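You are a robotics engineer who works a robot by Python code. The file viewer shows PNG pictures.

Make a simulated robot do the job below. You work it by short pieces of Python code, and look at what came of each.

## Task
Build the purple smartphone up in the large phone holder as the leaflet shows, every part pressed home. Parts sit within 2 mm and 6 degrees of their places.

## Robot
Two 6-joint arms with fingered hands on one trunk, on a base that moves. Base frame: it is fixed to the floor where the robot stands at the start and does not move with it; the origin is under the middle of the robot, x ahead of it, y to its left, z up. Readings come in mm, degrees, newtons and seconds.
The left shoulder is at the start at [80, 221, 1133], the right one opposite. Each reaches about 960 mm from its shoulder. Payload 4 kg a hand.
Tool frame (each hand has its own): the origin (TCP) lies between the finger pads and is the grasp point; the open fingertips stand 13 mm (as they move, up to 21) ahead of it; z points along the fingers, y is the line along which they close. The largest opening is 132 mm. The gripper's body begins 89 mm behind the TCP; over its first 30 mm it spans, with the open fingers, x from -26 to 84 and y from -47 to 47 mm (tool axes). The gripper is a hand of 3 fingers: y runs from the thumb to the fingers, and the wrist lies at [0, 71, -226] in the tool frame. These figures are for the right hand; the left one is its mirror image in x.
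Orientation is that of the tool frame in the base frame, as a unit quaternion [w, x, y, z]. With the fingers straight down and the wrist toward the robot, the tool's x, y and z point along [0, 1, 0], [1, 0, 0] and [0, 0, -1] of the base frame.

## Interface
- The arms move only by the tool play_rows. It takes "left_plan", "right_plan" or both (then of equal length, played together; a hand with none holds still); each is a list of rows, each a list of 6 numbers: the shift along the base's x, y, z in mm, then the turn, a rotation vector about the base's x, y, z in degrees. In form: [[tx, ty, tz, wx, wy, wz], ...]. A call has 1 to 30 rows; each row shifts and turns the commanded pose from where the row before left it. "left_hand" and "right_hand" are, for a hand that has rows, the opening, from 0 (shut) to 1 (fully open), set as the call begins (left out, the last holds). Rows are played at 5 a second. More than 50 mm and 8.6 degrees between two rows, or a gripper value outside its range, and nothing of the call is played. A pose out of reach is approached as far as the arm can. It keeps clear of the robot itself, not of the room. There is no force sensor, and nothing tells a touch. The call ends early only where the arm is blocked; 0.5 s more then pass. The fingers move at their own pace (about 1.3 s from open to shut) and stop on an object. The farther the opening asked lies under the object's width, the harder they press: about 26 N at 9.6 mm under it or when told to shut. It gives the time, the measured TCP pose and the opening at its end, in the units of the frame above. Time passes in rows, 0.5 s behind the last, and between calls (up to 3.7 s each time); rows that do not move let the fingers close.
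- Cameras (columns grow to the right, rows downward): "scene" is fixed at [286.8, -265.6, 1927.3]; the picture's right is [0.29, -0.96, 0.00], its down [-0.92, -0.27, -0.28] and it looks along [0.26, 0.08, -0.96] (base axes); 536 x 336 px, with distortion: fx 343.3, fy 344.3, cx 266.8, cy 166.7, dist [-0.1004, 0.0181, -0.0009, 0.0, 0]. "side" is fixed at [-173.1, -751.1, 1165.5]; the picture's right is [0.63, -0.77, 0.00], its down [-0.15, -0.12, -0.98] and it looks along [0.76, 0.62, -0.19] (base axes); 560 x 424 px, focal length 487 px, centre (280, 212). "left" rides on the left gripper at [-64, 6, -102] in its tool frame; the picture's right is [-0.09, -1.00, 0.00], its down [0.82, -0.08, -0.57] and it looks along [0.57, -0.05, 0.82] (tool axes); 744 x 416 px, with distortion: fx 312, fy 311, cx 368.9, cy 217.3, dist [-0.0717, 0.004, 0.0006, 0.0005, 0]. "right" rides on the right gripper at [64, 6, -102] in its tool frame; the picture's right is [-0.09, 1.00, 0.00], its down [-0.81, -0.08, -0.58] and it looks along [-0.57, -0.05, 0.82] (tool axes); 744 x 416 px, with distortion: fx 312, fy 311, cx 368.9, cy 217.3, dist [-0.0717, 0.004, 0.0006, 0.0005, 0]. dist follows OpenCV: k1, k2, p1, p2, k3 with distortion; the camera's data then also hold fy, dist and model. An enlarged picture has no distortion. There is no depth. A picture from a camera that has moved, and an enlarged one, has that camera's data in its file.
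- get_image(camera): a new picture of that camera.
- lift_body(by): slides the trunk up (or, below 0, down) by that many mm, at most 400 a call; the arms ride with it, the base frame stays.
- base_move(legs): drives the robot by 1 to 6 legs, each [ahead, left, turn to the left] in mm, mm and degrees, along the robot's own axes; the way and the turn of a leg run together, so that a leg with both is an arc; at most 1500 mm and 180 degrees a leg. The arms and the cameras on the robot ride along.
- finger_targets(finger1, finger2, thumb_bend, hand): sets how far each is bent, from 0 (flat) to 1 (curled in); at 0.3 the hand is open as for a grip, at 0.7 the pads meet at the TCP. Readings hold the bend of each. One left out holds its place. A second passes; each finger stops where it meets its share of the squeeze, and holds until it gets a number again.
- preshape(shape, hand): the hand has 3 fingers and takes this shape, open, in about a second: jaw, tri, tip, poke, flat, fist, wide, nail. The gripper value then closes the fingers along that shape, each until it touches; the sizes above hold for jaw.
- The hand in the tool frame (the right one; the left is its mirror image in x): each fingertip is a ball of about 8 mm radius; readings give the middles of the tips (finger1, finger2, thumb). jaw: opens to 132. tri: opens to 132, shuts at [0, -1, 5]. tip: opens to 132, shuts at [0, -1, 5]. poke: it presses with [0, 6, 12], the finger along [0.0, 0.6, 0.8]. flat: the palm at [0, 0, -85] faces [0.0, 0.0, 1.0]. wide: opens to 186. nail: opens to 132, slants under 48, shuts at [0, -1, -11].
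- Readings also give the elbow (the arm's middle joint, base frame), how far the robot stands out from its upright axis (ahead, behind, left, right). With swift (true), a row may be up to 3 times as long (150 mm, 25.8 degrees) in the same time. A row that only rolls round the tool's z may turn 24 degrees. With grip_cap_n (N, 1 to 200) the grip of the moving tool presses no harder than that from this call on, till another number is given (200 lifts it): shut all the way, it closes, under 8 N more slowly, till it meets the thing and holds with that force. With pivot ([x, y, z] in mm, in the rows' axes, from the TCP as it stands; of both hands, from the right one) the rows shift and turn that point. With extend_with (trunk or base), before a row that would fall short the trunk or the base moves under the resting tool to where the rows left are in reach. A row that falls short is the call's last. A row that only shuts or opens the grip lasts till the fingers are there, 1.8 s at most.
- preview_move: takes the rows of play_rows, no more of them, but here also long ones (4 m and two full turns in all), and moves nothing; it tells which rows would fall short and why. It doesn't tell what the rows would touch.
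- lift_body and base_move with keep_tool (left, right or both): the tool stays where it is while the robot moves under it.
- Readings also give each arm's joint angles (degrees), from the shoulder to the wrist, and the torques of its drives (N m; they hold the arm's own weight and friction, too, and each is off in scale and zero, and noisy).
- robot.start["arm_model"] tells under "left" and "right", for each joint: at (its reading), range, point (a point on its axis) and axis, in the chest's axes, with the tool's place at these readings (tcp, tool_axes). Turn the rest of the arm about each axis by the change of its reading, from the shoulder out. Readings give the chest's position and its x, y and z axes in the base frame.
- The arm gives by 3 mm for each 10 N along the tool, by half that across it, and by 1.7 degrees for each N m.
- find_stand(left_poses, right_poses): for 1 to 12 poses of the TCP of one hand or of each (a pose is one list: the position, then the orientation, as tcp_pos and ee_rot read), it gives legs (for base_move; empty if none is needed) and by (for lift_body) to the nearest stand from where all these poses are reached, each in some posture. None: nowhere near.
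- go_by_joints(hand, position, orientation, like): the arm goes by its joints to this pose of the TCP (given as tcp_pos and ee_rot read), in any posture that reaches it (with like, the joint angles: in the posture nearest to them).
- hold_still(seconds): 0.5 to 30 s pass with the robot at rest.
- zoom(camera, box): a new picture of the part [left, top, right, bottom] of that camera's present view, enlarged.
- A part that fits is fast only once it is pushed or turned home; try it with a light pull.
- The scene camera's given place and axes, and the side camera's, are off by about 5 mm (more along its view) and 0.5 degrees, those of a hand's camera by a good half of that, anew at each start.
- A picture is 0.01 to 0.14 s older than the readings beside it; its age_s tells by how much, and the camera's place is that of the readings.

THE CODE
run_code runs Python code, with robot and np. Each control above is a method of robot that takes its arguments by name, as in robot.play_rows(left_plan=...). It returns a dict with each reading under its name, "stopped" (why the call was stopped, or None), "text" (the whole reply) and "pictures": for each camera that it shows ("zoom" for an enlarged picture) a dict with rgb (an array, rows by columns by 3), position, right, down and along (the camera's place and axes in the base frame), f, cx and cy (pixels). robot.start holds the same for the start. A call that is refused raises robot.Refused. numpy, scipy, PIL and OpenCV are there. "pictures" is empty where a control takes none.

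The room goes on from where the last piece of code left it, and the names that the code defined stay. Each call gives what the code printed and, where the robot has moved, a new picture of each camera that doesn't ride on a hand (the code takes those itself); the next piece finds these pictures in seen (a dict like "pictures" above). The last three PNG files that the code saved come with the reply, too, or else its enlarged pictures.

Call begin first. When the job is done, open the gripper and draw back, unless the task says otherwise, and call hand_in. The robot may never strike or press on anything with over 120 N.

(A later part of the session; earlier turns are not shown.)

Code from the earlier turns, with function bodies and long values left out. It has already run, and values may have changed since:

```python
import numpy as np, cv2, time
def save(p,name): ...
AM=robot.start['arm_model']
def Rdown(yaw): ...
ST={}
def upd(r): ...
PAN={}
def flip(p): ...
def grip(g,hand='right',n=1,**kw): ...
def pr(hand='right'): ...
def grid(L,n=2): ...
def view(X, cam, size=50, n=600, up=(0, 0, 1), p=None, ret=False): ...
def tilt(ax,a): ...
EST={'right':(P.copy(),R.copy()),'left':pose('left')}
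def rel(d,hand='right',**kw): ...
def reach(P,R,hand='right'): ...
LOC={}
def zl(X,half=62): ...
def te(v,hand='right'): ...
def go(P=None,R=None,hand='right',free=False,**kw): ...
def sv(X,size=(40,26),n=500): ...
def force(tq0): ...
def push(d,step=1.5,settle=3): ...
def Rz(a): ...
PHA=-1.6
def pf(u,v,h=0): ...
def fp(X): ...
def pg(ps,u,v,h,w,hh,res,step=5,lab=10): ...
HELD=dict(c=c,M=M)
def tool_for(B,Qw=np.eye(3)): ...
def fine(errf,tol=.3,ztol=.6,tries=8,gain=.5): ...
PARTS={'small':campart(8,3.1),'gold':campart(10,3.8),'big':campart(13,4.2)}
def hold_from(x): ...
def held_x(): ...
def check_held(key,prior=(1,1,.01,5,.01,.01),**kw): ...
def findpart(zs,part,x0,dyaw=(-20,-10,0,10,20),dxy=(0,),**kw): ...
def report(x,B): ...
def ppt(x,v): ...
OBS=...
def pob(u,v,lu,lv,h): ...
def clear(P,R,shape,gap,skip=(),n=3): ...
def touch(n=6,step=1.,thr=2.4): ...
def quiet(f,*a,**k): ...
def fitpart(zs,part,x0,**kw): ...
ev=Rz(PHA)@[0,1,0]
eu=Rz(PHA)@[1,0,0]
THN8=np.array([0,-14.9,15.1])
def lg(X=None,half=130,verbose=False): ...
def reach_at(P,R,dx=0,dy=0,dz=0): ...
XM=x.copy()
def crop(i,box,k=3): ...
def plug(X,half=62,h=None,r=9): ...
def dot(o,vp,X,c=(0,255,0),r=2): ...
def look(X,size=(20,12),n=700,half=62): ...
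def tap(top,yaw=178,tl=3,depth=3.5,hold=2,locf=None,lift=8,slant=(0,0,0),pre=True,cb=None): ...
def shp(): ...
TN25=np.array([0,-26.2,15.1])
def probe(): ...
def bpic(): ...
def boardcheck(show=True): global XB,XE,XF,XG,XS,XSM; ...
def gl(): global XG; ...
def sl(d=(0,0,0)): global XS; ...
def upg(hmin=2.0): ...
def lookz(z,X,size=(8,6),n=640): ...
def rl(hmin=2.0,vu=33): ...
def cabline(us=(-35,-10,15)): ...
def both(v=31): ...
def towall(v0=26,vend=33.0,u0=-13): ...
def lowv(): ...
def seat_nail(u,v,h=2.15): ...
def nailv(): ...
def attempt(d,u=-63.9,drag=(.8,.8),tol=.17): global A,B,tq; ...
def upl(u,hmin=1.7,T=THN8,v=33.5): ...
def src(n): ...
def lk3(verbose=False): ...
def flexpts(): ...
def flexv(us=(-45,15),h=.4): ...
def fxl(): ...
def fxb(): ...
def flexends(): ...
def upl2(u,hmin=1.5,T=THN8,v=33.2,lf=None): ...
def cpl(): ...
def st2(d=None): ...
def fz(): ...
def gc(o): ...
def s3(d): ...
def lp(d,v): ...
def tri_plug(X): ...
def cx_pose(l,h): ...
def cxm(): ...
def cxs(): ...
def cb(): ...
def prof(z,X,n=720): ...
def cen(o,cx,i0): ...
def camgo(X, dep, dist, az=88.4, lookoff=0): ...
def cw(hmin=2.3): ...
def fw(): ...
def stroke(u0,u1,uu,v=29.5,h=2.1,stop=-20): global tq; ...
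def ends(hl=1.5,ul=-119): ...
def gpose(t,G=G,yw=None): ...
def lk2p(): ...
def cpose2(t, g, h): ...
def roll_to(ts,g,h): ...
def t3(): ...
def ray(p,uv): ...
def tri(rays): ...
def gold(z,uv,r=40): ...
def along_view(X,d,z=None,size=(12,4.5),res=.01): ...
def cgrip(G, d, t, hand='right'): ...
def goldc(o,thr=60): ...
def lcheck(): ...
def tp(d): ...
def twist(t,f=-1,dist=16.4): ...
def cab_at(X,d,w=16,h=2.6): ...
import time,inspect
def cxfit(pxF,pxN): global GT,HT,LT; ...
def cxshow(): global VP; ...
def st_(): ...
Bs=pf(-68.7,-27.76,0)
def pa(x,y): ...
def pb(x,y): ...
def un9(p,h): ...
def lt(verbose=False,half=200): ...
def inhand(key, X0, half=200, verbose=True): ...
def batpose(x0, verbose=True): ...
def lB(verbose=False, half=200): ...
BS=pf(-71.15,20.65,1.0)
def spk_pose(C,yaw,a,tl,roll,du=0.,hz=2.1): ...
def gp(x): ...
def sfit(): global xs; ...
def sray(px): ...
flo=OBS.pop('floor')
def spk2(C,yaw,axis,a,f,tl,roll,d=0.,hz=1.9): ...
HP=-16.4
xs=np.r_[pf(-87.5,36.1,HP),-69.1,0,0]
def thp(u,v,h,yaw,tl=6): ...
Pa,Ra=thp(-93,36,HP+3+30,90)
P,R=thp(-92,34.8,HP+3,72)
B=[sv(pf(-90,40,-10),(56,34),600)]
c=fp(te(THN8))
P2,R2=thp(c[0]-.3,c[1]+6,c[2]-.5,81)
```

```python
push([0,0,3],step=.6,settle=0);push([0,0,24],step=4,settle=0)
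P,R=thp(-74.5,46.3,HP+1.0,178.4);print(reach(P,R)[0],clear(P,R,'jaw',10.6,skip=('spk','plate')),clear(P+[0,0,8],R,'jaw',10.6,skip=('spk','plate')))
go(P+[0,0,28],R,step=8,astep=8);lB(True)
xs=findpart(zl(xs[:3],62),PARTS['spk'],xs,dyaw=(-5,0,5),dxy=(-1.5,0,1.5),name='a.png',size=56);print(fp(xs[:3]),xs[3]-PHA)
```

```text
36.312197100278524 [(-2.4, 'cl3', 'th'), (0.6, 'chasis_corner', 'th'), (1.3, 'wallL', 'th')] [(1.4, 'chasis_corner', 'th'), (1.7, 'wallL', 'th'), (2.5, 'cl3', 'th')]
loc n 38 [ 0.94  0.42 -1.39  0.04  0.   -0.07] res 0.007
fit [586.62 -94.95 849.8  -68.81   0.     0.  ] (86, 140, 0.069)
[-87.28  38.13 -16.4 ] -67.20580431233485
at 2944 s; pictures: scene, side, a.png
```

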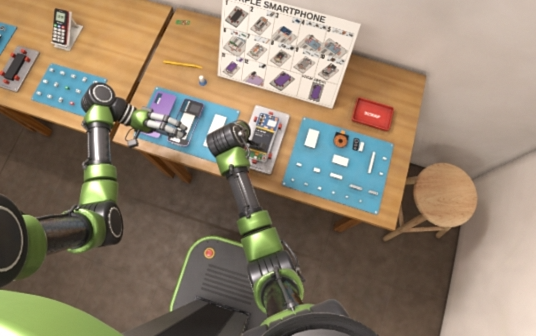

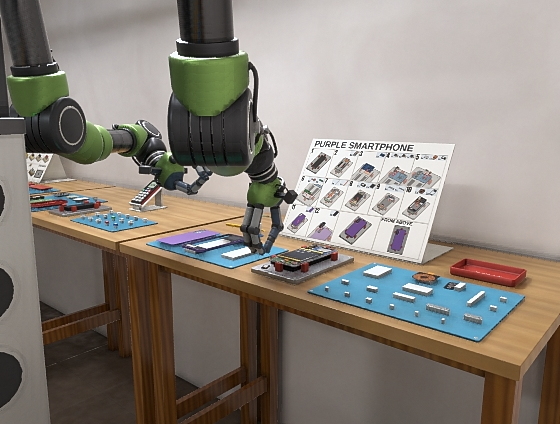

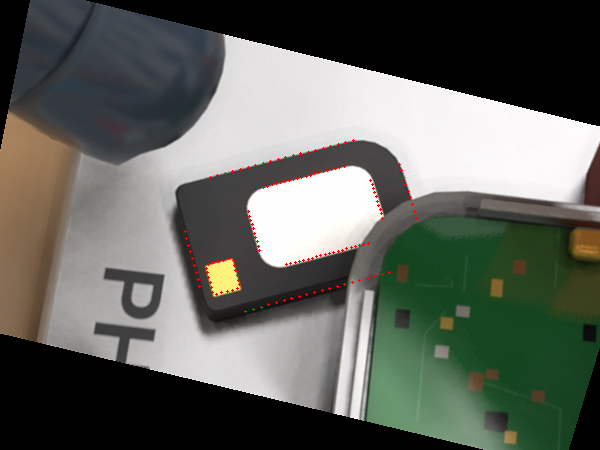

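```python
print(TN25)
def thq(u,v,h,yaw,tl): R=Rdown(yaw)@tilt('x',-tl);return pf(u,v,h)-R@TN25,R
for yaw in (190,200,210):
  for tl in (-3,2):
    for u,v in ((-75.7,46.3),(-76.8,47.5)):
        P,R=thq(u,v,HP+1,yaw,tl);print(yaw,tl,u,v,round(reach(P,R)[0]),round(reach(P+[0,0,28],R)[0]),clear(P,R,'jaw',33,skip=('spk','plate'),n=2),clear(P+[0,0,9],R,'jaw',33,skip=('spk','plate'),n=1))
```

```text
[  0.  -26.2  15.1]
190 -3 -75.7 46.3 30 27 [(1.0, 'chasis_corner', 'th'), (1.8, 'wallL', 'th')] [(2.2, 'chasis_corner', 'th')]
190 -3 -76.8 47.5 30 28 [(2.5, 'chasis_corner', 'th'), (3.2, 'wallL', 'th')] [(3.7, 'chasis_corner', 'th')]
190 2 -75.7 46.3 25 24 [(1.0, 'chasis_corner', 'th'), (1.8, 'cl3', 'th')] [(2.1, 'chasis_corner', 'th')]
190 2 -76.8 47.5 26 24 [(2.4, 'chasis_corner', 'th'), (2.9, 'cl3', 'th')] [(3.5, 'chasis_corner', 'th')]
200 -3 -75.7 46.3 14 12 [(0.9, 'chasis_corner', 'th'), (1.8, 'wallL', 'th')] [(1.9, 'chasis_corner', 'th')]
200 -3 -76.8 47.5 14 12 [(2.5, 'chasis_corner', 'th'), (3.3, 'wallL', 'th')] [(3.4, 'chasis_corner', 'th')]
200 2 -75.7 46.3 11 10 [(0.9, 'chasis_corner', 'th'), (1.8, 'wallL', 'th')] [(2.0, 'chasis_corner', 'th')]
200 2 -76.8 47.5 11 10 [(2.5, 'chasis_corner', 'th'), (3.3, 'cl3', 'th')] [(3.4, 'chasis_corner', 'th')]
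210 -3 -75.7 46.3 -7 -9 [(0.7, 'chasis_corner', 'th'), (1.6, 'wallL', 'th')] [(1.7, 'chasis_corner', 'th')]
210 -3 -76.8 47.5 -7 -8 [(2.2, 'chasis_corner', 'th'), (3.1, 'gb', 'th')] [(3.1, 'chasis_corner', 'th')]
210 2 -75.7 46.3 -10 -11 [(0.8, 'chasis_corner', 'th'), (1.7, 'wallL', 'th')] [(1.8, 'chasis_corner', 'th')]
210 2 -76.8 47.5 -9 -10 [(2.3, 'chasis_corner', 'th'), (3.2, 'wallL', 'th')] [(3.2, 'chasis_corner', 'th')]
at 2944 s; pictures: none, as the robot has not moved
```

```python
P,R=thq(-75.6,46.9,HP+1.0,190,-2);go(P+[0,0,28],R,step=6,astep=6,right_hand=.25);lB();go(P+[0,0,14],R,step=4);lB();go(P+[0,0,4],R,step=3);lB();tq=ST['right_joint torques']
fine(lambda:(lB() and P-EST['right'][0]),tol=.5,ztol=.35,gain=.8,tries=4);print(force(tq));A=[]
def sfit2():
    global xs
    xs=quiet(findpart,zl(xs[:3],62),PARTS['spk'],xs,dyaw=(0,6,12),dxy=(-3,-1.5,0,1.5),name='',size=56);A.append(LOC['fitimg'][:,60:540]);print('nail',fp(te(TN25)),'spk',fp(xs[:3])[:2],round(xs[3]-PHA,1))
sfit2()
for u,v in ((-79.5,45.8),(-82.5,44.6),(-85.5,43.3),(-88.5,42.3),(-91.5,41.5)):
    e=pf(u,v,HP+1.0)-te(TN25);e[2]*=.6;push(list(e),step=1,settle=2);lB();sfit2()
    if fp(xs[:3])[0]<-95: break
A=(A+[A[-1]*0]*6)[:6];save(grid(A,3),'a.png')
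```

```text
e [-0.64 -0.01 -3.97];  e [-0.54 -0.44 -1.31];  e [ 0.21  0.26 -0.29]; ok
-1.2781176210764504
nail [-75.76  46.6  -15.04] spk [-87.37  38.08] -67.2
nail [-78.31  45.96 -16.06] spk [-89.44  37.17] -66.9
nail [-83.38  44.58 -15.55] spk [-94.47  35.58] -66.1
nail [-84.77  42.89 -15.71] spk [-95.57  34.43] -66.1
at 2954 s; pictures: scene, side, a.png
```

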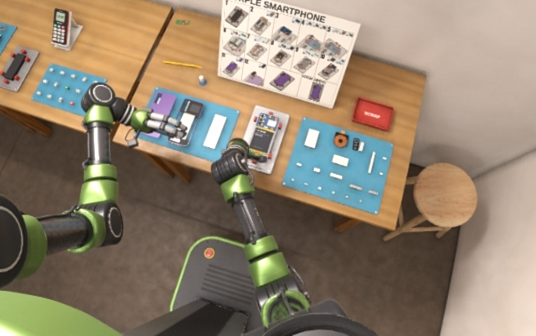

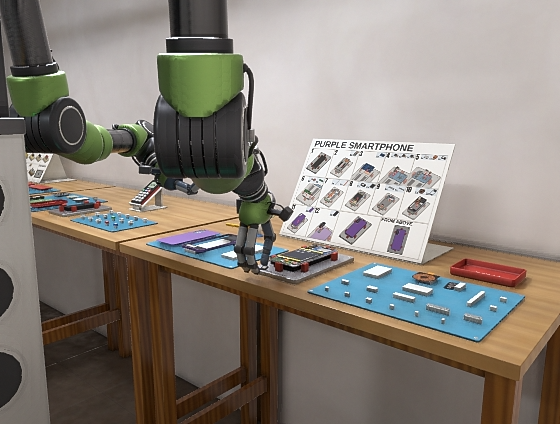

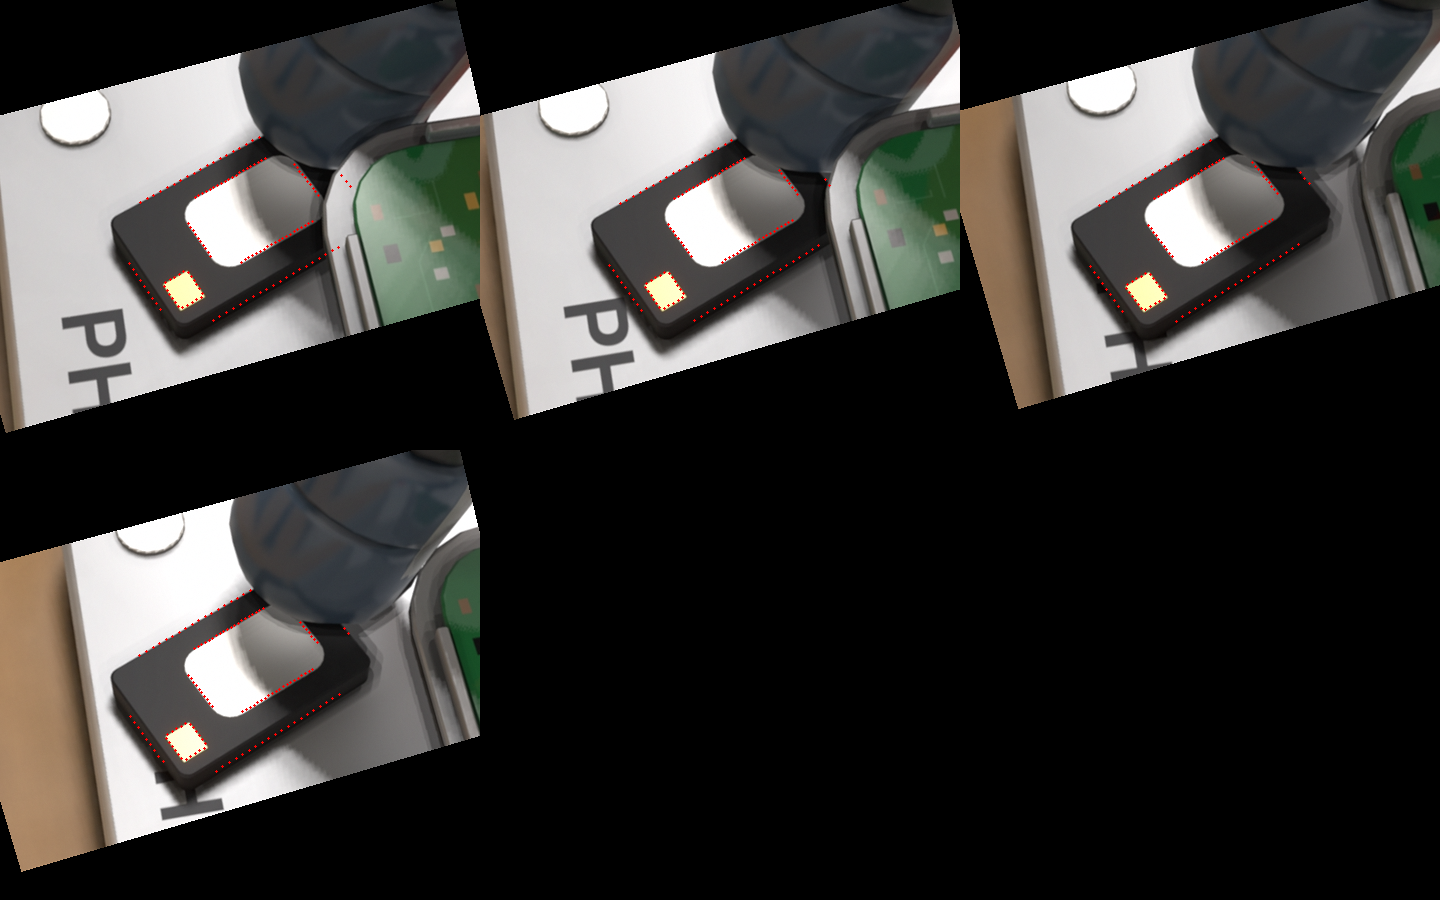

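```python
push(list((eu*.95+ev*.3)*1.2+[0,0,.5]),step=1,settle=0);push([0,0,6],step=2,settle=0);rel([0,0,22],step=6,settle=0)
c=fp(xs[:3]);e_=np.array([np.cos(np.radians(xs[3]-PHA+90)),np.sin(np.radians(xs[3]-PHA+90))]);n_=np.array([-e_[1],e_[0]]);s0=c[:2]-n_*9.3-e_*.8;yw=xs[3]+180
P,R=thq(s0[0],s0[1],HP+1,yw,0);print(s0,yw,reach(P,R)[0],reach(P+[0,0,28],R)[0],clear(P,R,'jaw',33,skip=('spk','plate'),n=3),clear(P+[0,0,9],R,'jaw',33,skip=('spk','plate'),n=1))
if clear(P,R,'jaw',33,skip=('spk','plate'),n=1)[0][0]>.8:
    go(P+[0,0,28],R,step=8,astep=8);lB();go(P+[0,0,14],R,step=4);lB();go(P+[0,0,4],R,step=3);lB();tq=ST['right_joint torques']
    fine(lambda:(lB() and P-EST['right'][0]),tol=.5,ztol=.35,gain=.8,tries=4);print(force(tq));A=[]
    for k in range(4):
        e=pf(s0[0]-.3*(k+1),s0[1]+3.9*(k+1),HP+1.0)-te(TN25);e[2]*=.6;push(list(e),step=1,settle=2);lB();xs[:3]+=ev*(3.9 if k else 2);sfit2()
    save(grid(A,2),'a.png')
else: save(LOC['p'],'a.png')
```

```text
[-92.54  25.61] 112.28315303893653 17.926916405109353 13.85181981352379 [(1.3, 'floor_n', 'th'), (2.4, 'wallB', 'th'), (3.8, 'floor_c', 'th')] [(3.2, 'floor_n', 'th')]
  e [ 0.24 -0.57 -3.98];  e [ 0.11  0.18 -0.83];  e [ 0.04  0.61 -0.08];  e [0.1  0.06 0.34]; ok
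-1.247054919835404
nail [-92.29  29.53 -15.28] spk [-95.71  38.21] -64.5
nail [-93.    33.45 -15.3 ] spk [-96.08  40.8 ] -64.4
nail [-93.79  37.73 -15.22] spk [-96.41  43.3 ] -64.4
locate failed 0
nail [-93.72  41.22 -15.34] spk [-96.92  45.72] -65.2
at 2971 s; pictures: scene, side, a.png
```

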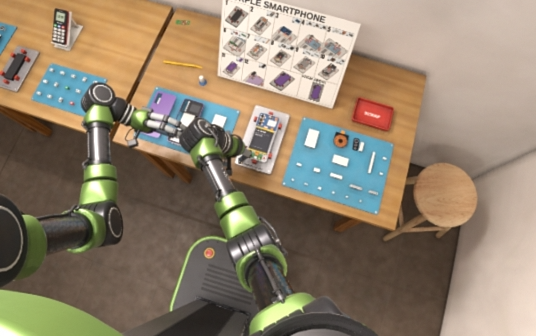

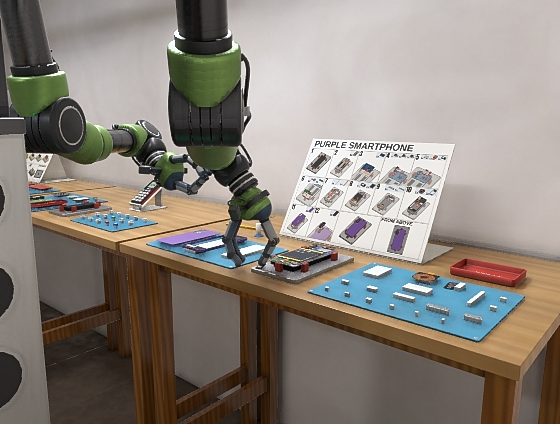

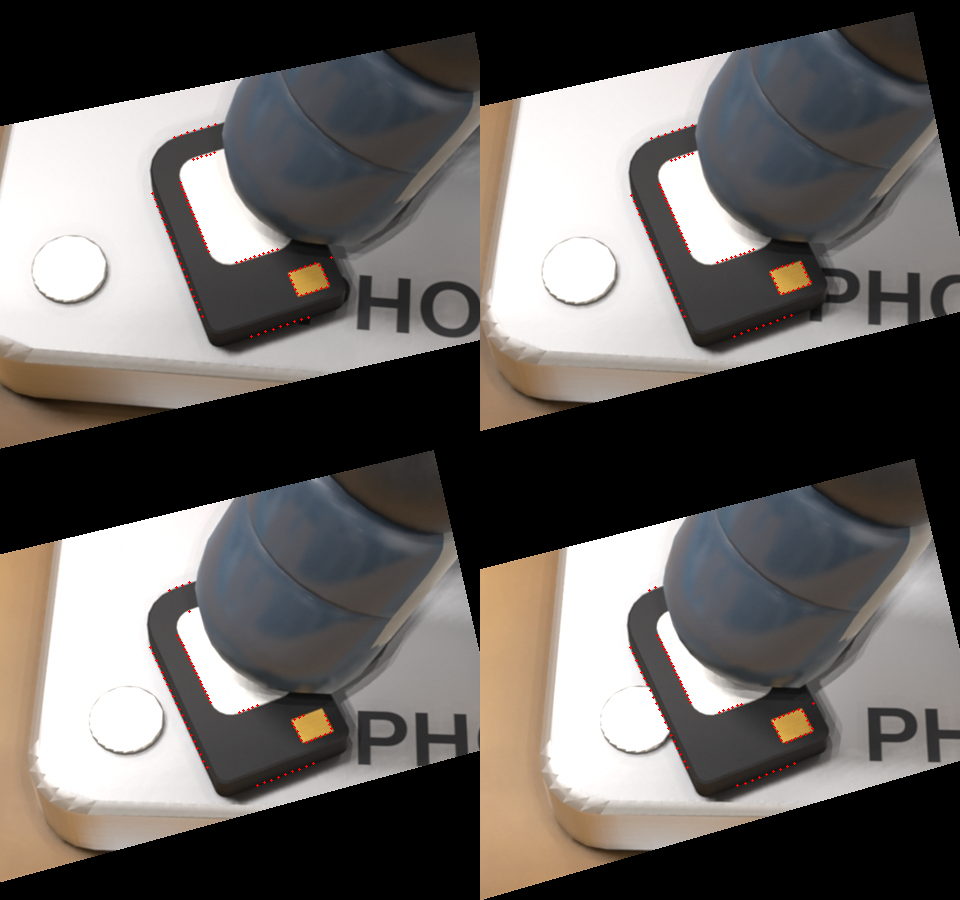

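```python
push(list(-ev*.6+[0,0,3]),step=.6,settle=0);push([0,0,22],step=4);lB(True)
xs=findpart(zl(xs[:3],62),PARTS['spk'],xs,dyaw=(-4,0,4),dxy=(-1.5,0,1.5),name='a.png',size=56);print(fp(xs[:3]),xs[3]-PHA)
def gp(x): return spk_pose(x[:3],x[3],11,4.5,3,-.2,hz=1.9)
Pp,Rp=gp(xs);print([round(reach(Pp+[0,0,h],Rp)[0],1) for h in (0,15,30,45)],clear(Pp,Rp,'nail',18,skip=('spk','plate')))
for dx,dy,dz in ((0,0,60),(0,100,0),(0,100,60),(0,200,60),(-40,0,60)): print(dx,dy,dz,[round(reach_at(Pp+[0,0,h],Rp,dx,dy,dz)[0],1) for h in (0,40)],round(reach_at(*spk_pose(BS+[0,0,15],PHA,11,4.5,3),dx,dy,dz)[0]))
print(reach(Pp,Rp)[1].round(),AM['right']['range'],ST['trunk travel left (down, up)'],ST['chest position'])
```

```text
loc n 9 [-0.22  0.62 -0.21  0.01  0.   -0.02] res 0.022
fit [577.48 -86.8  849.8  -66.79   0.     0.  ] (92, 140, 0.079)
[-96.64  46.02 -16.4 ] -65.1888833808787
[np.float64(3.4), np.float64(-3.3), np.float64(-13.7), np.float64(-22.9)] [(6.0, 'cl3', 'f2'), (7.8, 'chasis_corner', 'f2'), (8.7, 'wallL', 'f2')]
0 0 60 [np.float64(-19.1), np.float64(-1.0)] 21
0 100 0 [np.float64(-17.4), np.float64(-46.7)] 13
0 100 60 [np.float64(8.3), np.float64(0.0)] 22
0 200 60 [np.float64(7.9), np.float64(-6.2)] 28
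-40 0 60 [np.float64(-36.3), np.float64(-18.5)] -1
[ -33.   35.    0.   32.    1. -112.   -3.] [[-107.0, 107.0], [-66.0, 124.0], [0.0, 0.0], [2.0, 147.0], [-164.0, 164.0], [-115.0, 115.0], [-172.0, 172.0]] [-774.0, 66.0] [114.2, -117.2, 1520.3]
at 2974 s; pictures: scene, side, a.png
```

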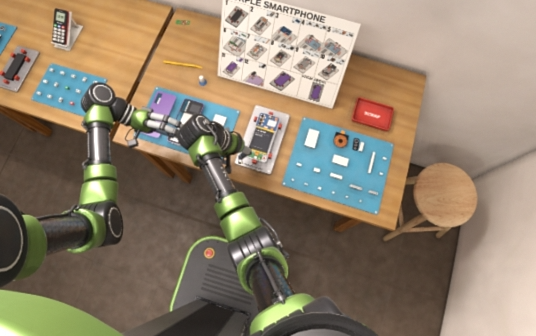

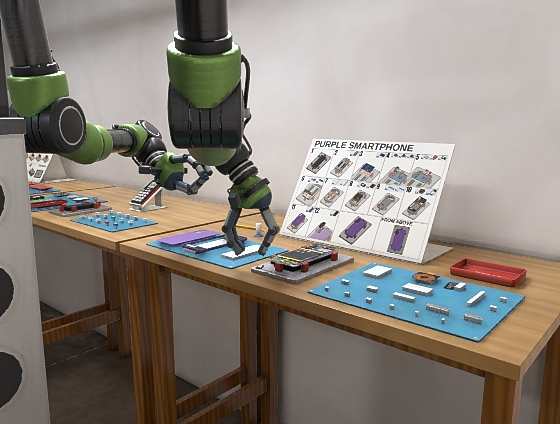

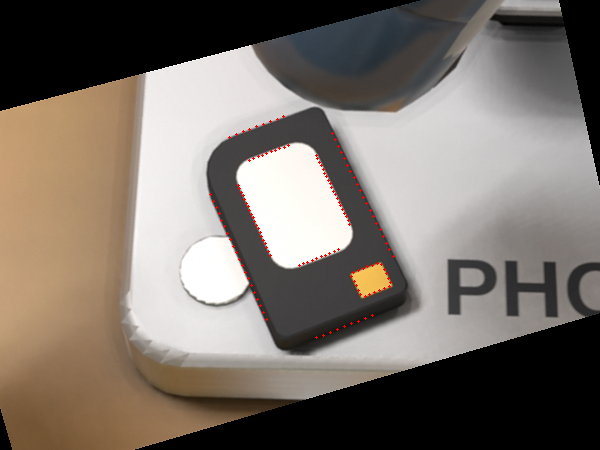

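```python
upd(robot.preshape(shape='nail',hand='right'));grip(.135,grip_cap_n=3.5);pr()
def gp(x,dyaw=0,dh=0): return spk_pose(x[:3]+[0,0,dh],x[3]+dyaw,11,5.5,3,-.2,hz=1.9)
for dy_,dh in ((70,30),(45,20),(20,12),(0,6),(0,0)): P,R=gp(xs,dy_,dh);print(dy_,dh,round(reach(P,R)[0],1),clear(P,R,'nail',18,skip=('spk','plate'),n=1))
go(*gp(xs,70,34),step=8,astep=6);go(*gp(xs,45,21),step=4,astep=6);lg(verbose=True);xs=findpart(zl(xs[:3],62),PARTS['spk'],xs,dyaw=(0,),dxy=(-1,0,1))
go(*gp(xs,20,13),step=3,astep=6);go(*gp(xs,0,6.5),step=2,astep=5);lg(verbose=True);xs=findpart(zl(xs[:3],62),PARTS['spk'],xs,dyaw=(0,),dxy=(-1,0,1),name='a.png',size=50);print(gp(xs)[0]-EST['right'][0],ST['right_joint angles'])
save(flip(LOC['p']),'c.png');save(sv(xs[:3]+[0,0,5],(56,30),900),'b.png')
```

```text
[568.6, -68.9, 890.9] 16.7 nail [0.71, 0.7, 0.5] [[11.6, 15.9, -10.6], [-10.9, 17.1, -10.9], [-0.1, -17.9, -11.8]]
70 30 9.5 [(19.9, 'wallB', 'thn')]
45 20 2.4 [(19.5, 'floor_n', 'th')]
20 12 0.6 [(15.0, 'cl3', 'f2')]
0 6 2.1 [(6.1, 'cl3', 'f2')]
0 0 4.4 [(6.1, 'cl3', 'f2')]
loc n 34 [-0.16  0.41  0.11  0.02  0.02 -0.15] res 0.011
fit [577.36 -86.69 849.8  -67.2    0.     0.  ] (94, 137, 0.078)
Traceback (most recent call last):
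  File "code522", line 5, in <module>
    go(*gp(xs,20,13),step=3,astep=6);go(*gp(xs,0,6.5),step=2,astep=5);lg(verbose=True);xs=findpart(zl(xs[:3],62),PARTS['spk'],xs,dyaw=(0,),dxy=(-1,0,1),name='a.png',size=50);print(gp(xs)[0]-EST['right'][0],ST['right_joint angles'])
    ~~^^^^^^^^^^^^^^^^^^^^^^^^^^^^^^
  File "code57", line 4, in go
    r=_go(P,R,hand,**kw)
  File "code39", line 13, in go
    if m<.7: raise Exception('out of reach %s %s %s'%(t,m,q.round(0)))
             ^^^^^^^^^^^^^^^^^^^^^^^^^^^^^^^^^^^^^^^^^^^^^^^^^^^^^^^^^
Exception: out of reach 0.66 0.1735112165474959 [ -37.   31.    0.   42.  -17. -115.  -27.]
at 2981 s; pictures: scene, side, 8348_zoom.png, 8349_zoom.png
```

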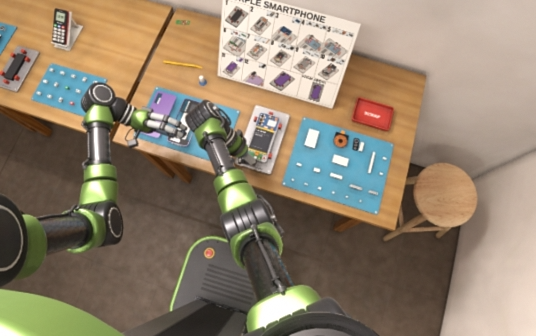

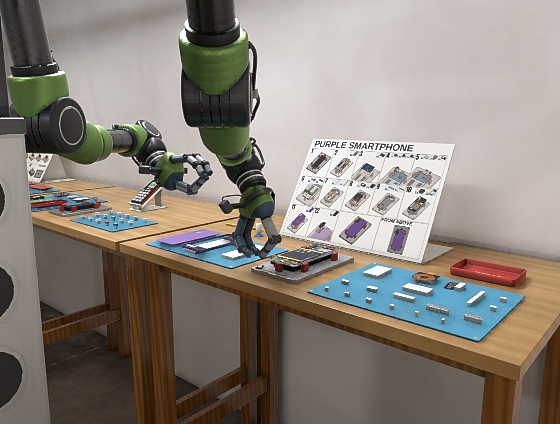

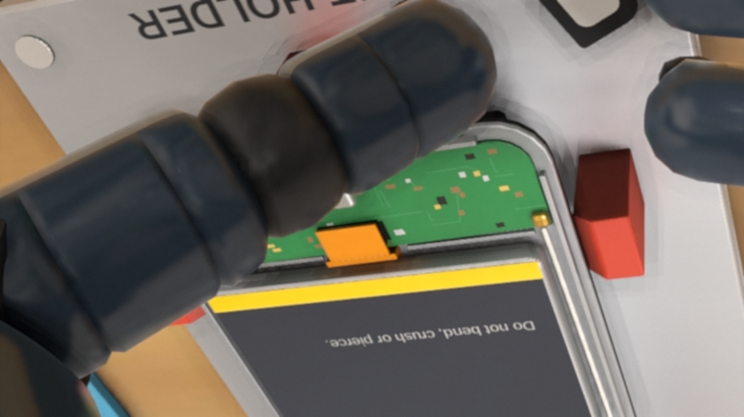

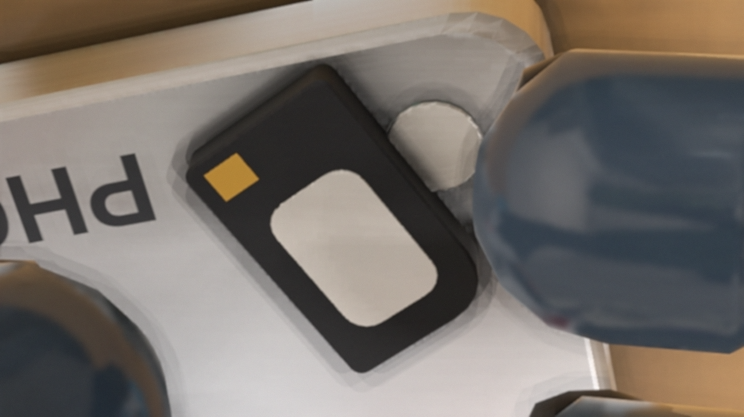

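```python
go(*gp(xs,42,9),step=4,astep=6,settle=0);go(*gp(xs,20,6.5),step=3,astep=6,settle=0);go(*gp(xs,0,6),step=2,astep=5);lg(verbose=True);xs=findpart(zl(xs[:3],62),PARTS['spk'],xs,dyaw=(0,),dxy=(-1,0,1),name='a.png',size=50);print(gp(xs)[0]-EST['right'][0],ST['right_joint angles'])
save(flip(LOC['p']),'c.png');save(sv(xs[:3]+[0,0,5],(56,30),900),'b.png')
```

```text
loc n 44 [ 0.44  0.84  0.45 -0.   -0.01 -0.07] res 0.017
fit [577.44 -86.76 849.8  -67.4    0.     0.  ] (69, 125, 0.029)
[-0.24 -0.86 -6.59] [-32.6, 34.5, 0.0, 34.6, 1.5, -114.0, -2.6]
at 2986 s; pictures: scene, side, a.png, c.png, b.png
```

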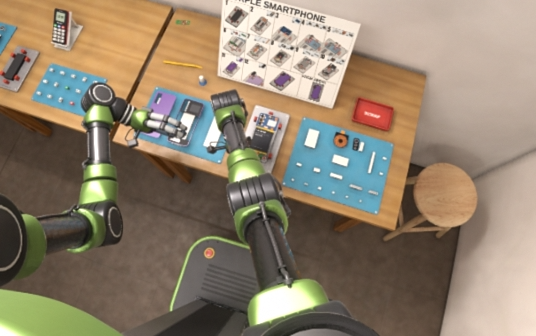

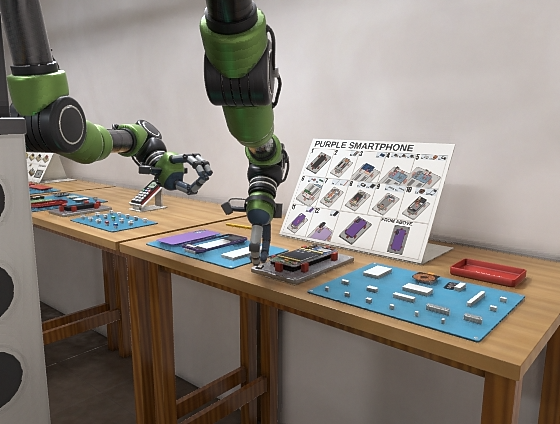

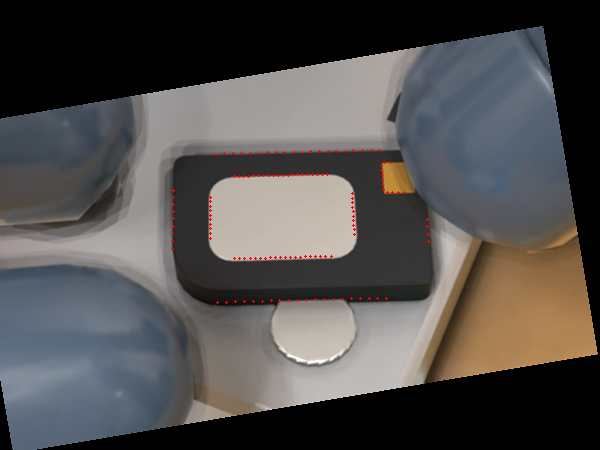

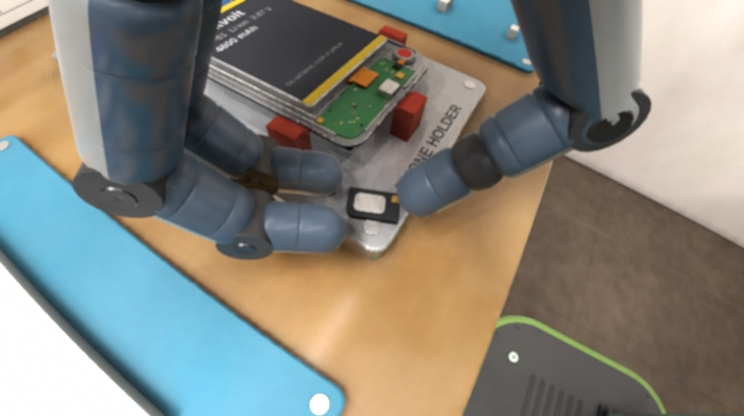

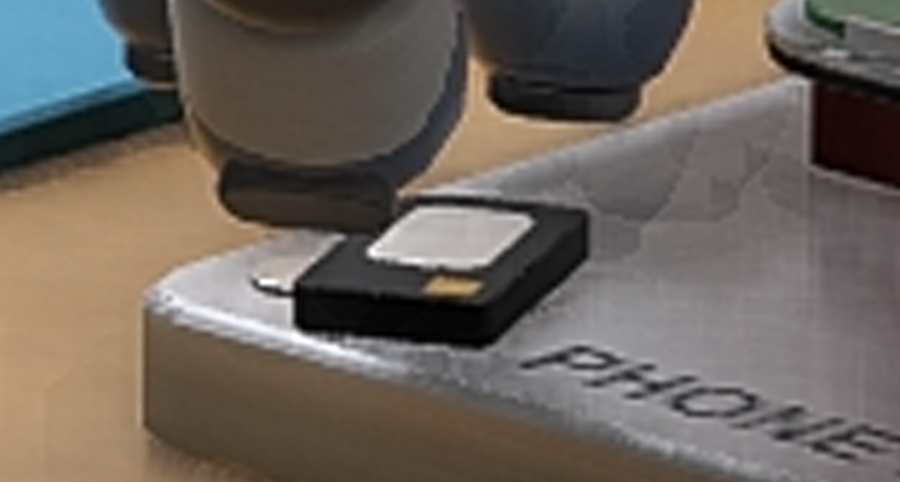

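```python
Pp,Rp=gp(xs,0,-.55);go(Pp+[0,0,2],Rp,step=2);tq=ST['right_joint torques']
fine(lambda:(lg() and Pp-EST['right'][0]),tol=.45,ztol=.3,gain=.7,tries=6);print(force(tq));B=[sv(xs[:3]+[0,0,3],(48,20),700)]
grip(0.0,grip_cap_n=3.5,n=1);grip(0.,n=3);pr();lg();B.append(sv(xs[:3]+[0,0,3],(48,20),700))
xg=findpart(zl(xs[:3],62),PARTS['spk'],xs,dyaw=(-4,0,4),dxy=(-1,0,1),name='',size=40);A=[LOC['fitimg']];hold_from(xg)
push([0,0,6],step=2);pr();x=check_held('spk',prior=(1,1,.5,5,8,8),name='',size=40,rngs=(.8,.5,.3));A.append(LOC['fitimg']);B.append(sv(xs[:3]+[0,0,9],(48,20),700))
save(grid(A),'a.png');save(np.vstack(B),'b.png')
```

```text
e [-0.61 -0.31 -1.83];  e [ 0.22 -0.24 -0.16]; ok
-0.06506208685137235
[574.2, -82.7, 848.9] 7.9 nail [0.75, 0.71, 0.54] [[12.3, 6.8, -11.5], [-11.7, 14.5, -11.4], [-0.2, -14.1, -11.9]]
fit [577.91 -86.56 849.8  -66.73   0.     0.  ] (57, 85, 0.081)
in tool [-6.74 -0.32 -0.51]
[574.3, -82.7, 855.0] 7.7 nail [0.75, 0.71, 0.54] [[12.3, 6.8, -11.5], [-12.1, 14.8, -10.2], [-0.3, -12.7, -12.2]]
fit [577.97 -86.45 855.82 -65.85  -1.8   -2.39] (65, 74, 0.014)
in tool [-6.68 -0.23 -0.51]
at 2992 s; pictures: scene, side, a.png, b.png
```

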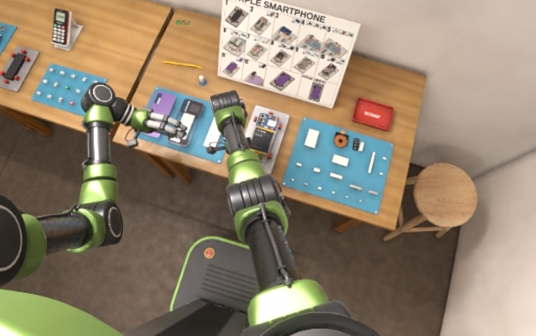

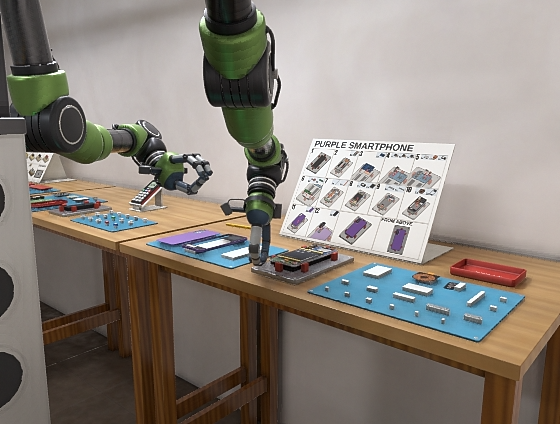

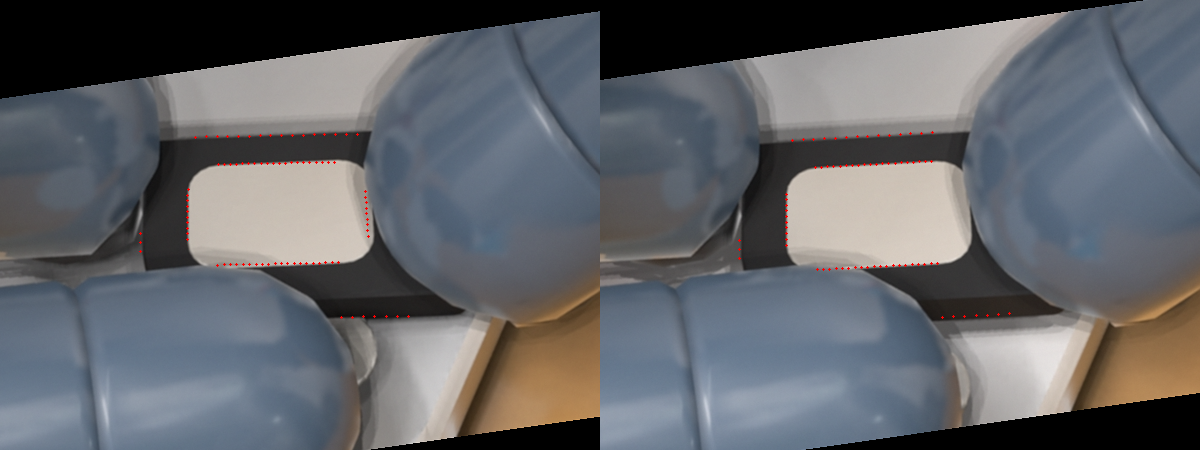

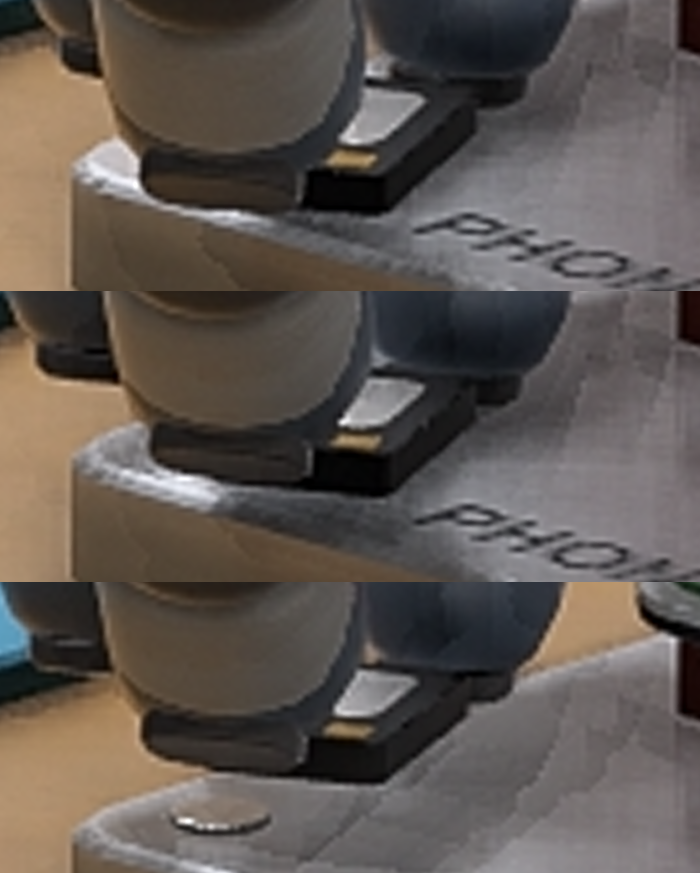

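```python
C0=te(HELD['c']);y0=held_x()[3]
for dy_,dh in ((20,.5),(42,3),(50,15),(64,30)):
    P,R=tool_for(C0+[0,0,dh],Rz(y0+dy_));print(round(reach(P,R)[0],1),clear(P,R,'nail',10,skip=('spk','plate'),n=1),end=' ');go(P,R,step=4,astep=6,settle=0)
BS=pf(-71.5,20.72,1.0);Qw=Rz(PHA);Pt,Rt=tool_for(BS,Qw);print(reach(Pt+[0,0,12],Rt)[0],clear(Pt+[0,0,1.3],Rt,'nail',11,skip=('spk',)),clear(Pt+[0,0,1.3],Rt,'nail',16,skip=('spk',)))
go(Pt+[0,0,12],Rt,step=6);lB(True);pr()
x=fitpart(zl(te(HELD['c']),62),PARTS['spk'],held_x(),prior=(1,1,.01,5,.01,.01),rngs=(.8,.5,.3));report(x,BS);hold_from(x)
Pt,Rt=tool_for(BS,Qw);go(Pt+[0,0,5],Rt,step=3,astep=1);lB()
x=fitpart(zl(te(HELD['c']),62),PARTS['spk'],held_x(),prior=(1,1,.01,5,.01,.01),name='a.png',size=44,rngs=(.8,.5,.3));report(x,BS);hold_from(x)
vp=view(BS+[0,0,5],'side',(56,28),1000,ret=True);o=vp['rgb'].copy();dot(o,vp,[ppt(x,p)+[0,0,1.2] for p in ([-6,-10.2,0],[-6,-10.2,3],[-6.3,6,0],[-6.3,6,3],[0,1.5,3])]+[pf(-62.8,33.2,1.7+1.2),pf(-76,0,4.2+1.2)],(255,0,0));save(o,'b.png')
```

```text
1.7 [(12.2, 'gb', 'f2')] 4.4 [(15.2, 'floor_n', 'th')] 4.1 [(18.6, 'floor_n', 'th')] 6.4 [(25.5, 'wallB', 'thn')] 10.046418558168995 [(0.4, 'cx_l', 'f2n'), (0.4, 'usb', 'thn'), (0.8, 'wallL', 'f2n')] [(-0.1, 'usb', 'thn'), (0.4, 'cx_l', 'f2n'), (0.8, 'wallL', 'f2n')]
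loc n 38 [ 0.21 -0.79  0.92  0.02  0.02 -0.1 ] res 0.02
[596.6, -113.6, 879.4] 7.6 nail [0.75, 0.72, 0.54] [[12.3, 6.8, -11.5], [-12.5, 14.1, -10.5], [0.3, -14.3, -12.1]]
fit [ 602.2  -114.16  880.08   -3.01    0.19   -0.  ] (66, 82, 0.02)
off u,v [ 0.33 -1.36] yaw -1.4
in tool [-6.72 -0.77 -0.5 ]
fit [ 601.41 -112.5   872.16   -1.6    -0.04   -0.05] (53, 85, 0.028)
off u,v [-0.5   0.28] yaw 0.0
in tool [-6.73 -0.79 -0.5 ]
at 3000 s; pictures: scene, side, a.png, b.png
```

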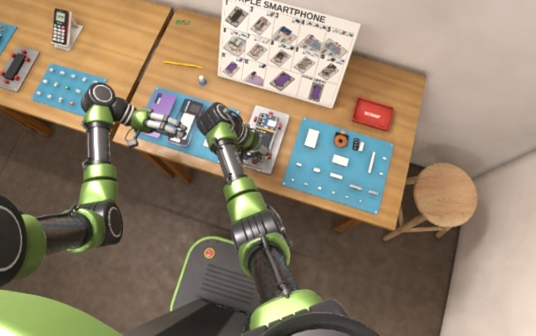

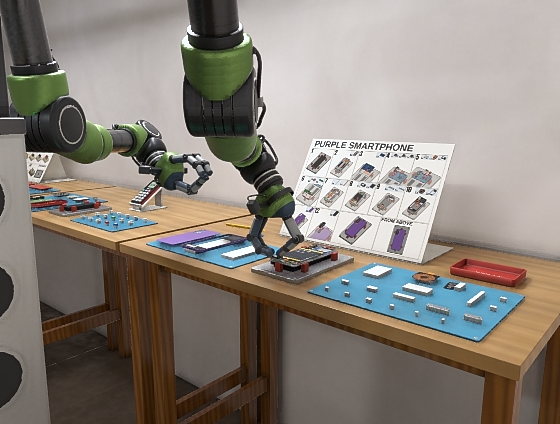

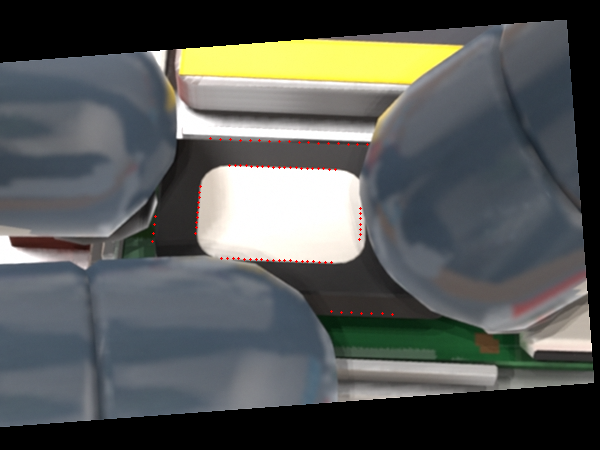

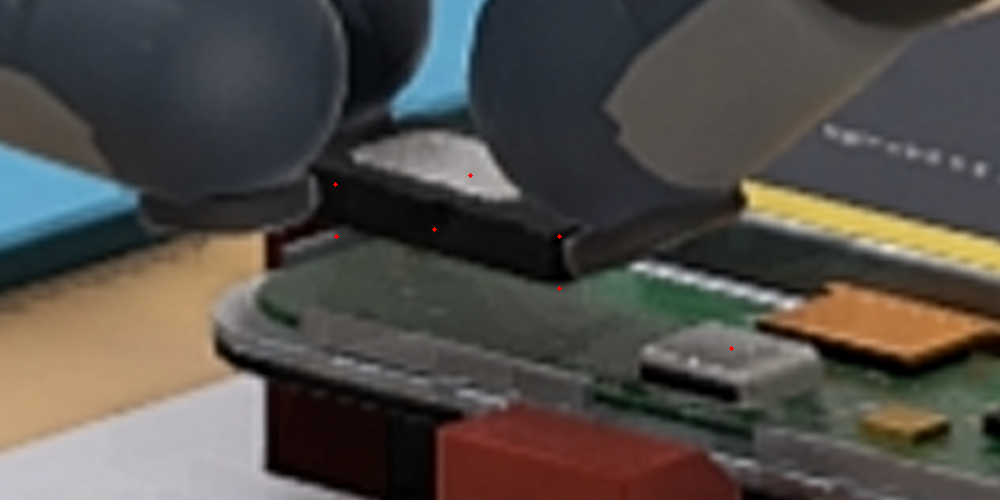

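```python
tq=ST['right_joint torques'];fine(lambda:(lB() and BS+[0,0,1.0]-te(HELD['c'])),tol=.4,ztol=.35,gain=.7,tries=5);print(force(tq))
x=fitpart(zl(te(HELD['c']),62),PARTS['spk'],held_x(),prior=(1,1,.01,5,.01,.01),rngs=(.8,.5,.3));report(x,BS)
if abs(x[3]-PHA)<2.5 and np.abs((fp(x[:3])-fp(BS))[:2]).max()<1:
    grip(.12,n=3);pr();push([0,0,8],step=2,settle=0);rel([0,0,14],step=6)
    upd(robot.preshape(shape='jaw',hand='right'));go(pf(-52,14,28),Rdown(95),step=8,right_hand=.5);lB()
    x=findpart(zl(BS,62),PARTS['spk'],np.r_[BS,PHA],dyaw=(-6,0,6),dxy=(-1.5,0,1.5),name='a.png',size=44);report(x,BS)
else: save(LOC['p'],'a.png')
```

```text
e [ 0.46 -0.29 -3.91];  e [ 0.13 -0.05 -1.14];  e [ 0.14 -0.72 -0.45];  e [-0.53  0.54  0.33];  e [ 0.25 -0.17 -0.23]; ok
2.382169881687634
fit [ 601.63 -112.63  868.43   -1.53   -0.01   -0.06] (70, 84, 0.022)
off u,v [-0.28  0.16] yaw 0.1
[593.1, -114.0, 869.1] 15.3 nail [0.71, 0.71, 0.51] [[11.6, 14.8, -10.8], [-11.8, 15.1, -11.1], [0.6, -16.7, -12.3]]
fit [ 601.43 -113.3   867.2     0.48   -0.      0.  ] (95, 140, 0.076)
off u,v [-0.46 -0.52] yaw 2.1
at 3011 s; pictures: scene, side, a.png
```

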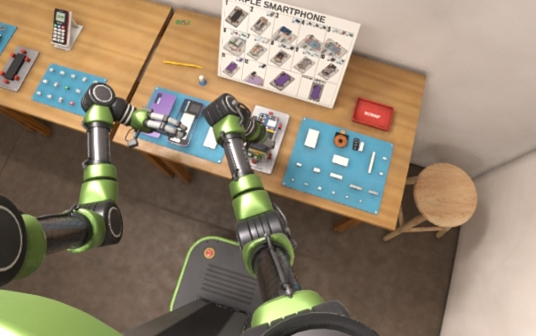

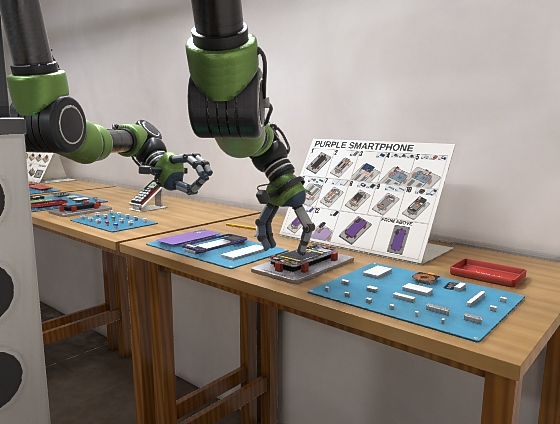

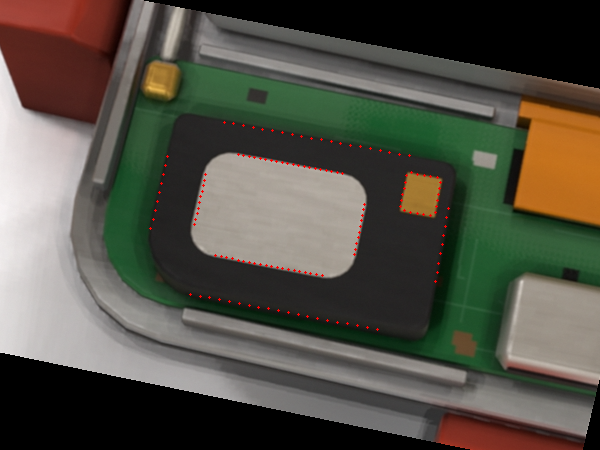

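```python
OBS['floor']=flo
grip(.08,grip_cap_n=200);top=pf(-71.7,21,4.05);Rm=Rdown(95)@tilt('x',-6);go(top-Rm@THN8+[0,0,14],Rm,step=8)
tap(top,95,6,depth=3.8,hold=4,locf=lB,lift=16,slant=ev*.12);go(pf(-52,8,28),Rdown(95),step=8,right_hand=.55);lB()
x=findpart(zl(BS,62),PARTS['spk'],x,dyaw=(0,),dxy=(-.7,0,.7),name='a.png',size=44);report(x,BS);XSP=x.copy();OBS['spk']=pob(-71.5,20.7,12.6,20.9,4.05)
x=findpart(zl(Bs,62),PARTS['mot'],XM,dyaw=(0,),dxy=(-1,0,1));report(x,Bs)
print(fp(plug(pf(-62.8,33.2,1.7),r=2.5)));save(pg(zl(pf(-68,0,1),190),-68,0,1,80,32,.06,2,10),'b.png');print(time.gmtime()[3:5])
```

```text
tap F 5.6
fit [ 602.14 -112.91  867.2     0.47   -0.      0.  ] (92, 140, 0.078)
off u,v [ 0.23 -0.12] yaw 2.1
fit [ 603.16 -161.35  866.2    -1.76    0.     -0.  ] (89, 114, 0.041)
off u,v [-0.19 -0.03] yaw -0.2
[-62.8   33.27   1.7 ]
(9, 59)
at 3023 s; pictures: scene, side, a.png, b.png
```

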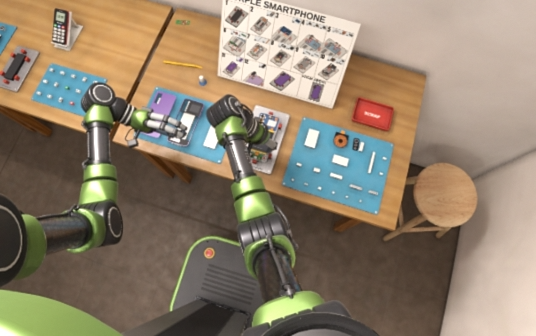

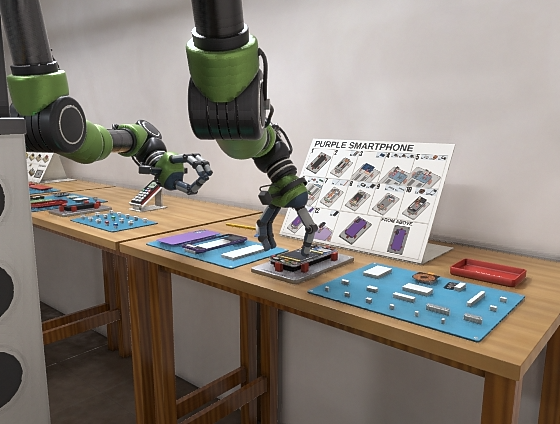

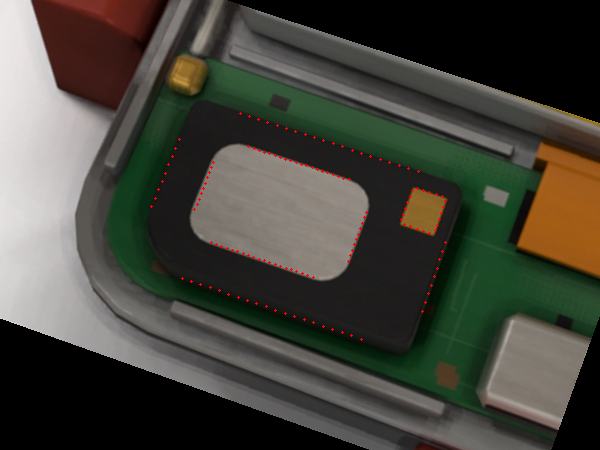

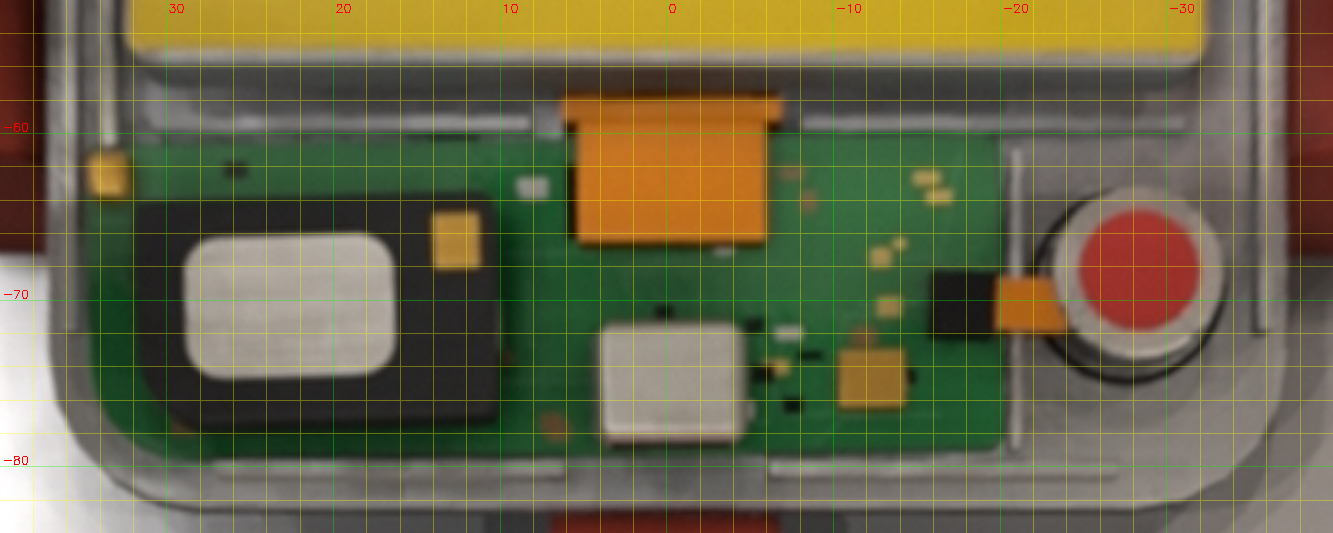

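```python
go([640,-250,940],Rdown(90),step=20,right_hand=.5)
for dy,dz in ((-200,0),(-260,0),(-260,-30),(-300,0)):
    print(dy,dz,[round(reach_at(P,Rdown(y),0,dy,dz)[0]) for P,y in (([596,-470,860],178),([595,-527,860],178),([595,-527,885],178),([596,-470,860],90),([595,-527,860],90),(pf(34,-10,12),178),(pf(-63,-3,12),178),(pf(34,-10,12),90),(pf(-63,-3,12),90))])
save(grid([crop(9,(440,360,590,450),8)[:, :1200],crop(9,(490,70,640,160),8)],1),'a.png');save(PAN[9][60:260],'b.png')
```

```text
-200 0 [11, -3, -4, 17, 21, -4, 34, -60, -24]
-260 0 [23, 12, 11, 14, 17, -31, 9, -85, -51]
-260 -30 [21, 10, 9, 9, 13, -18, 23, -74, -40]
-300 0 [30, 20, 18, 12, 15, -50, -16, -103, -70]
at 3025 s; pictures: scene, side, a.png, b.png
```

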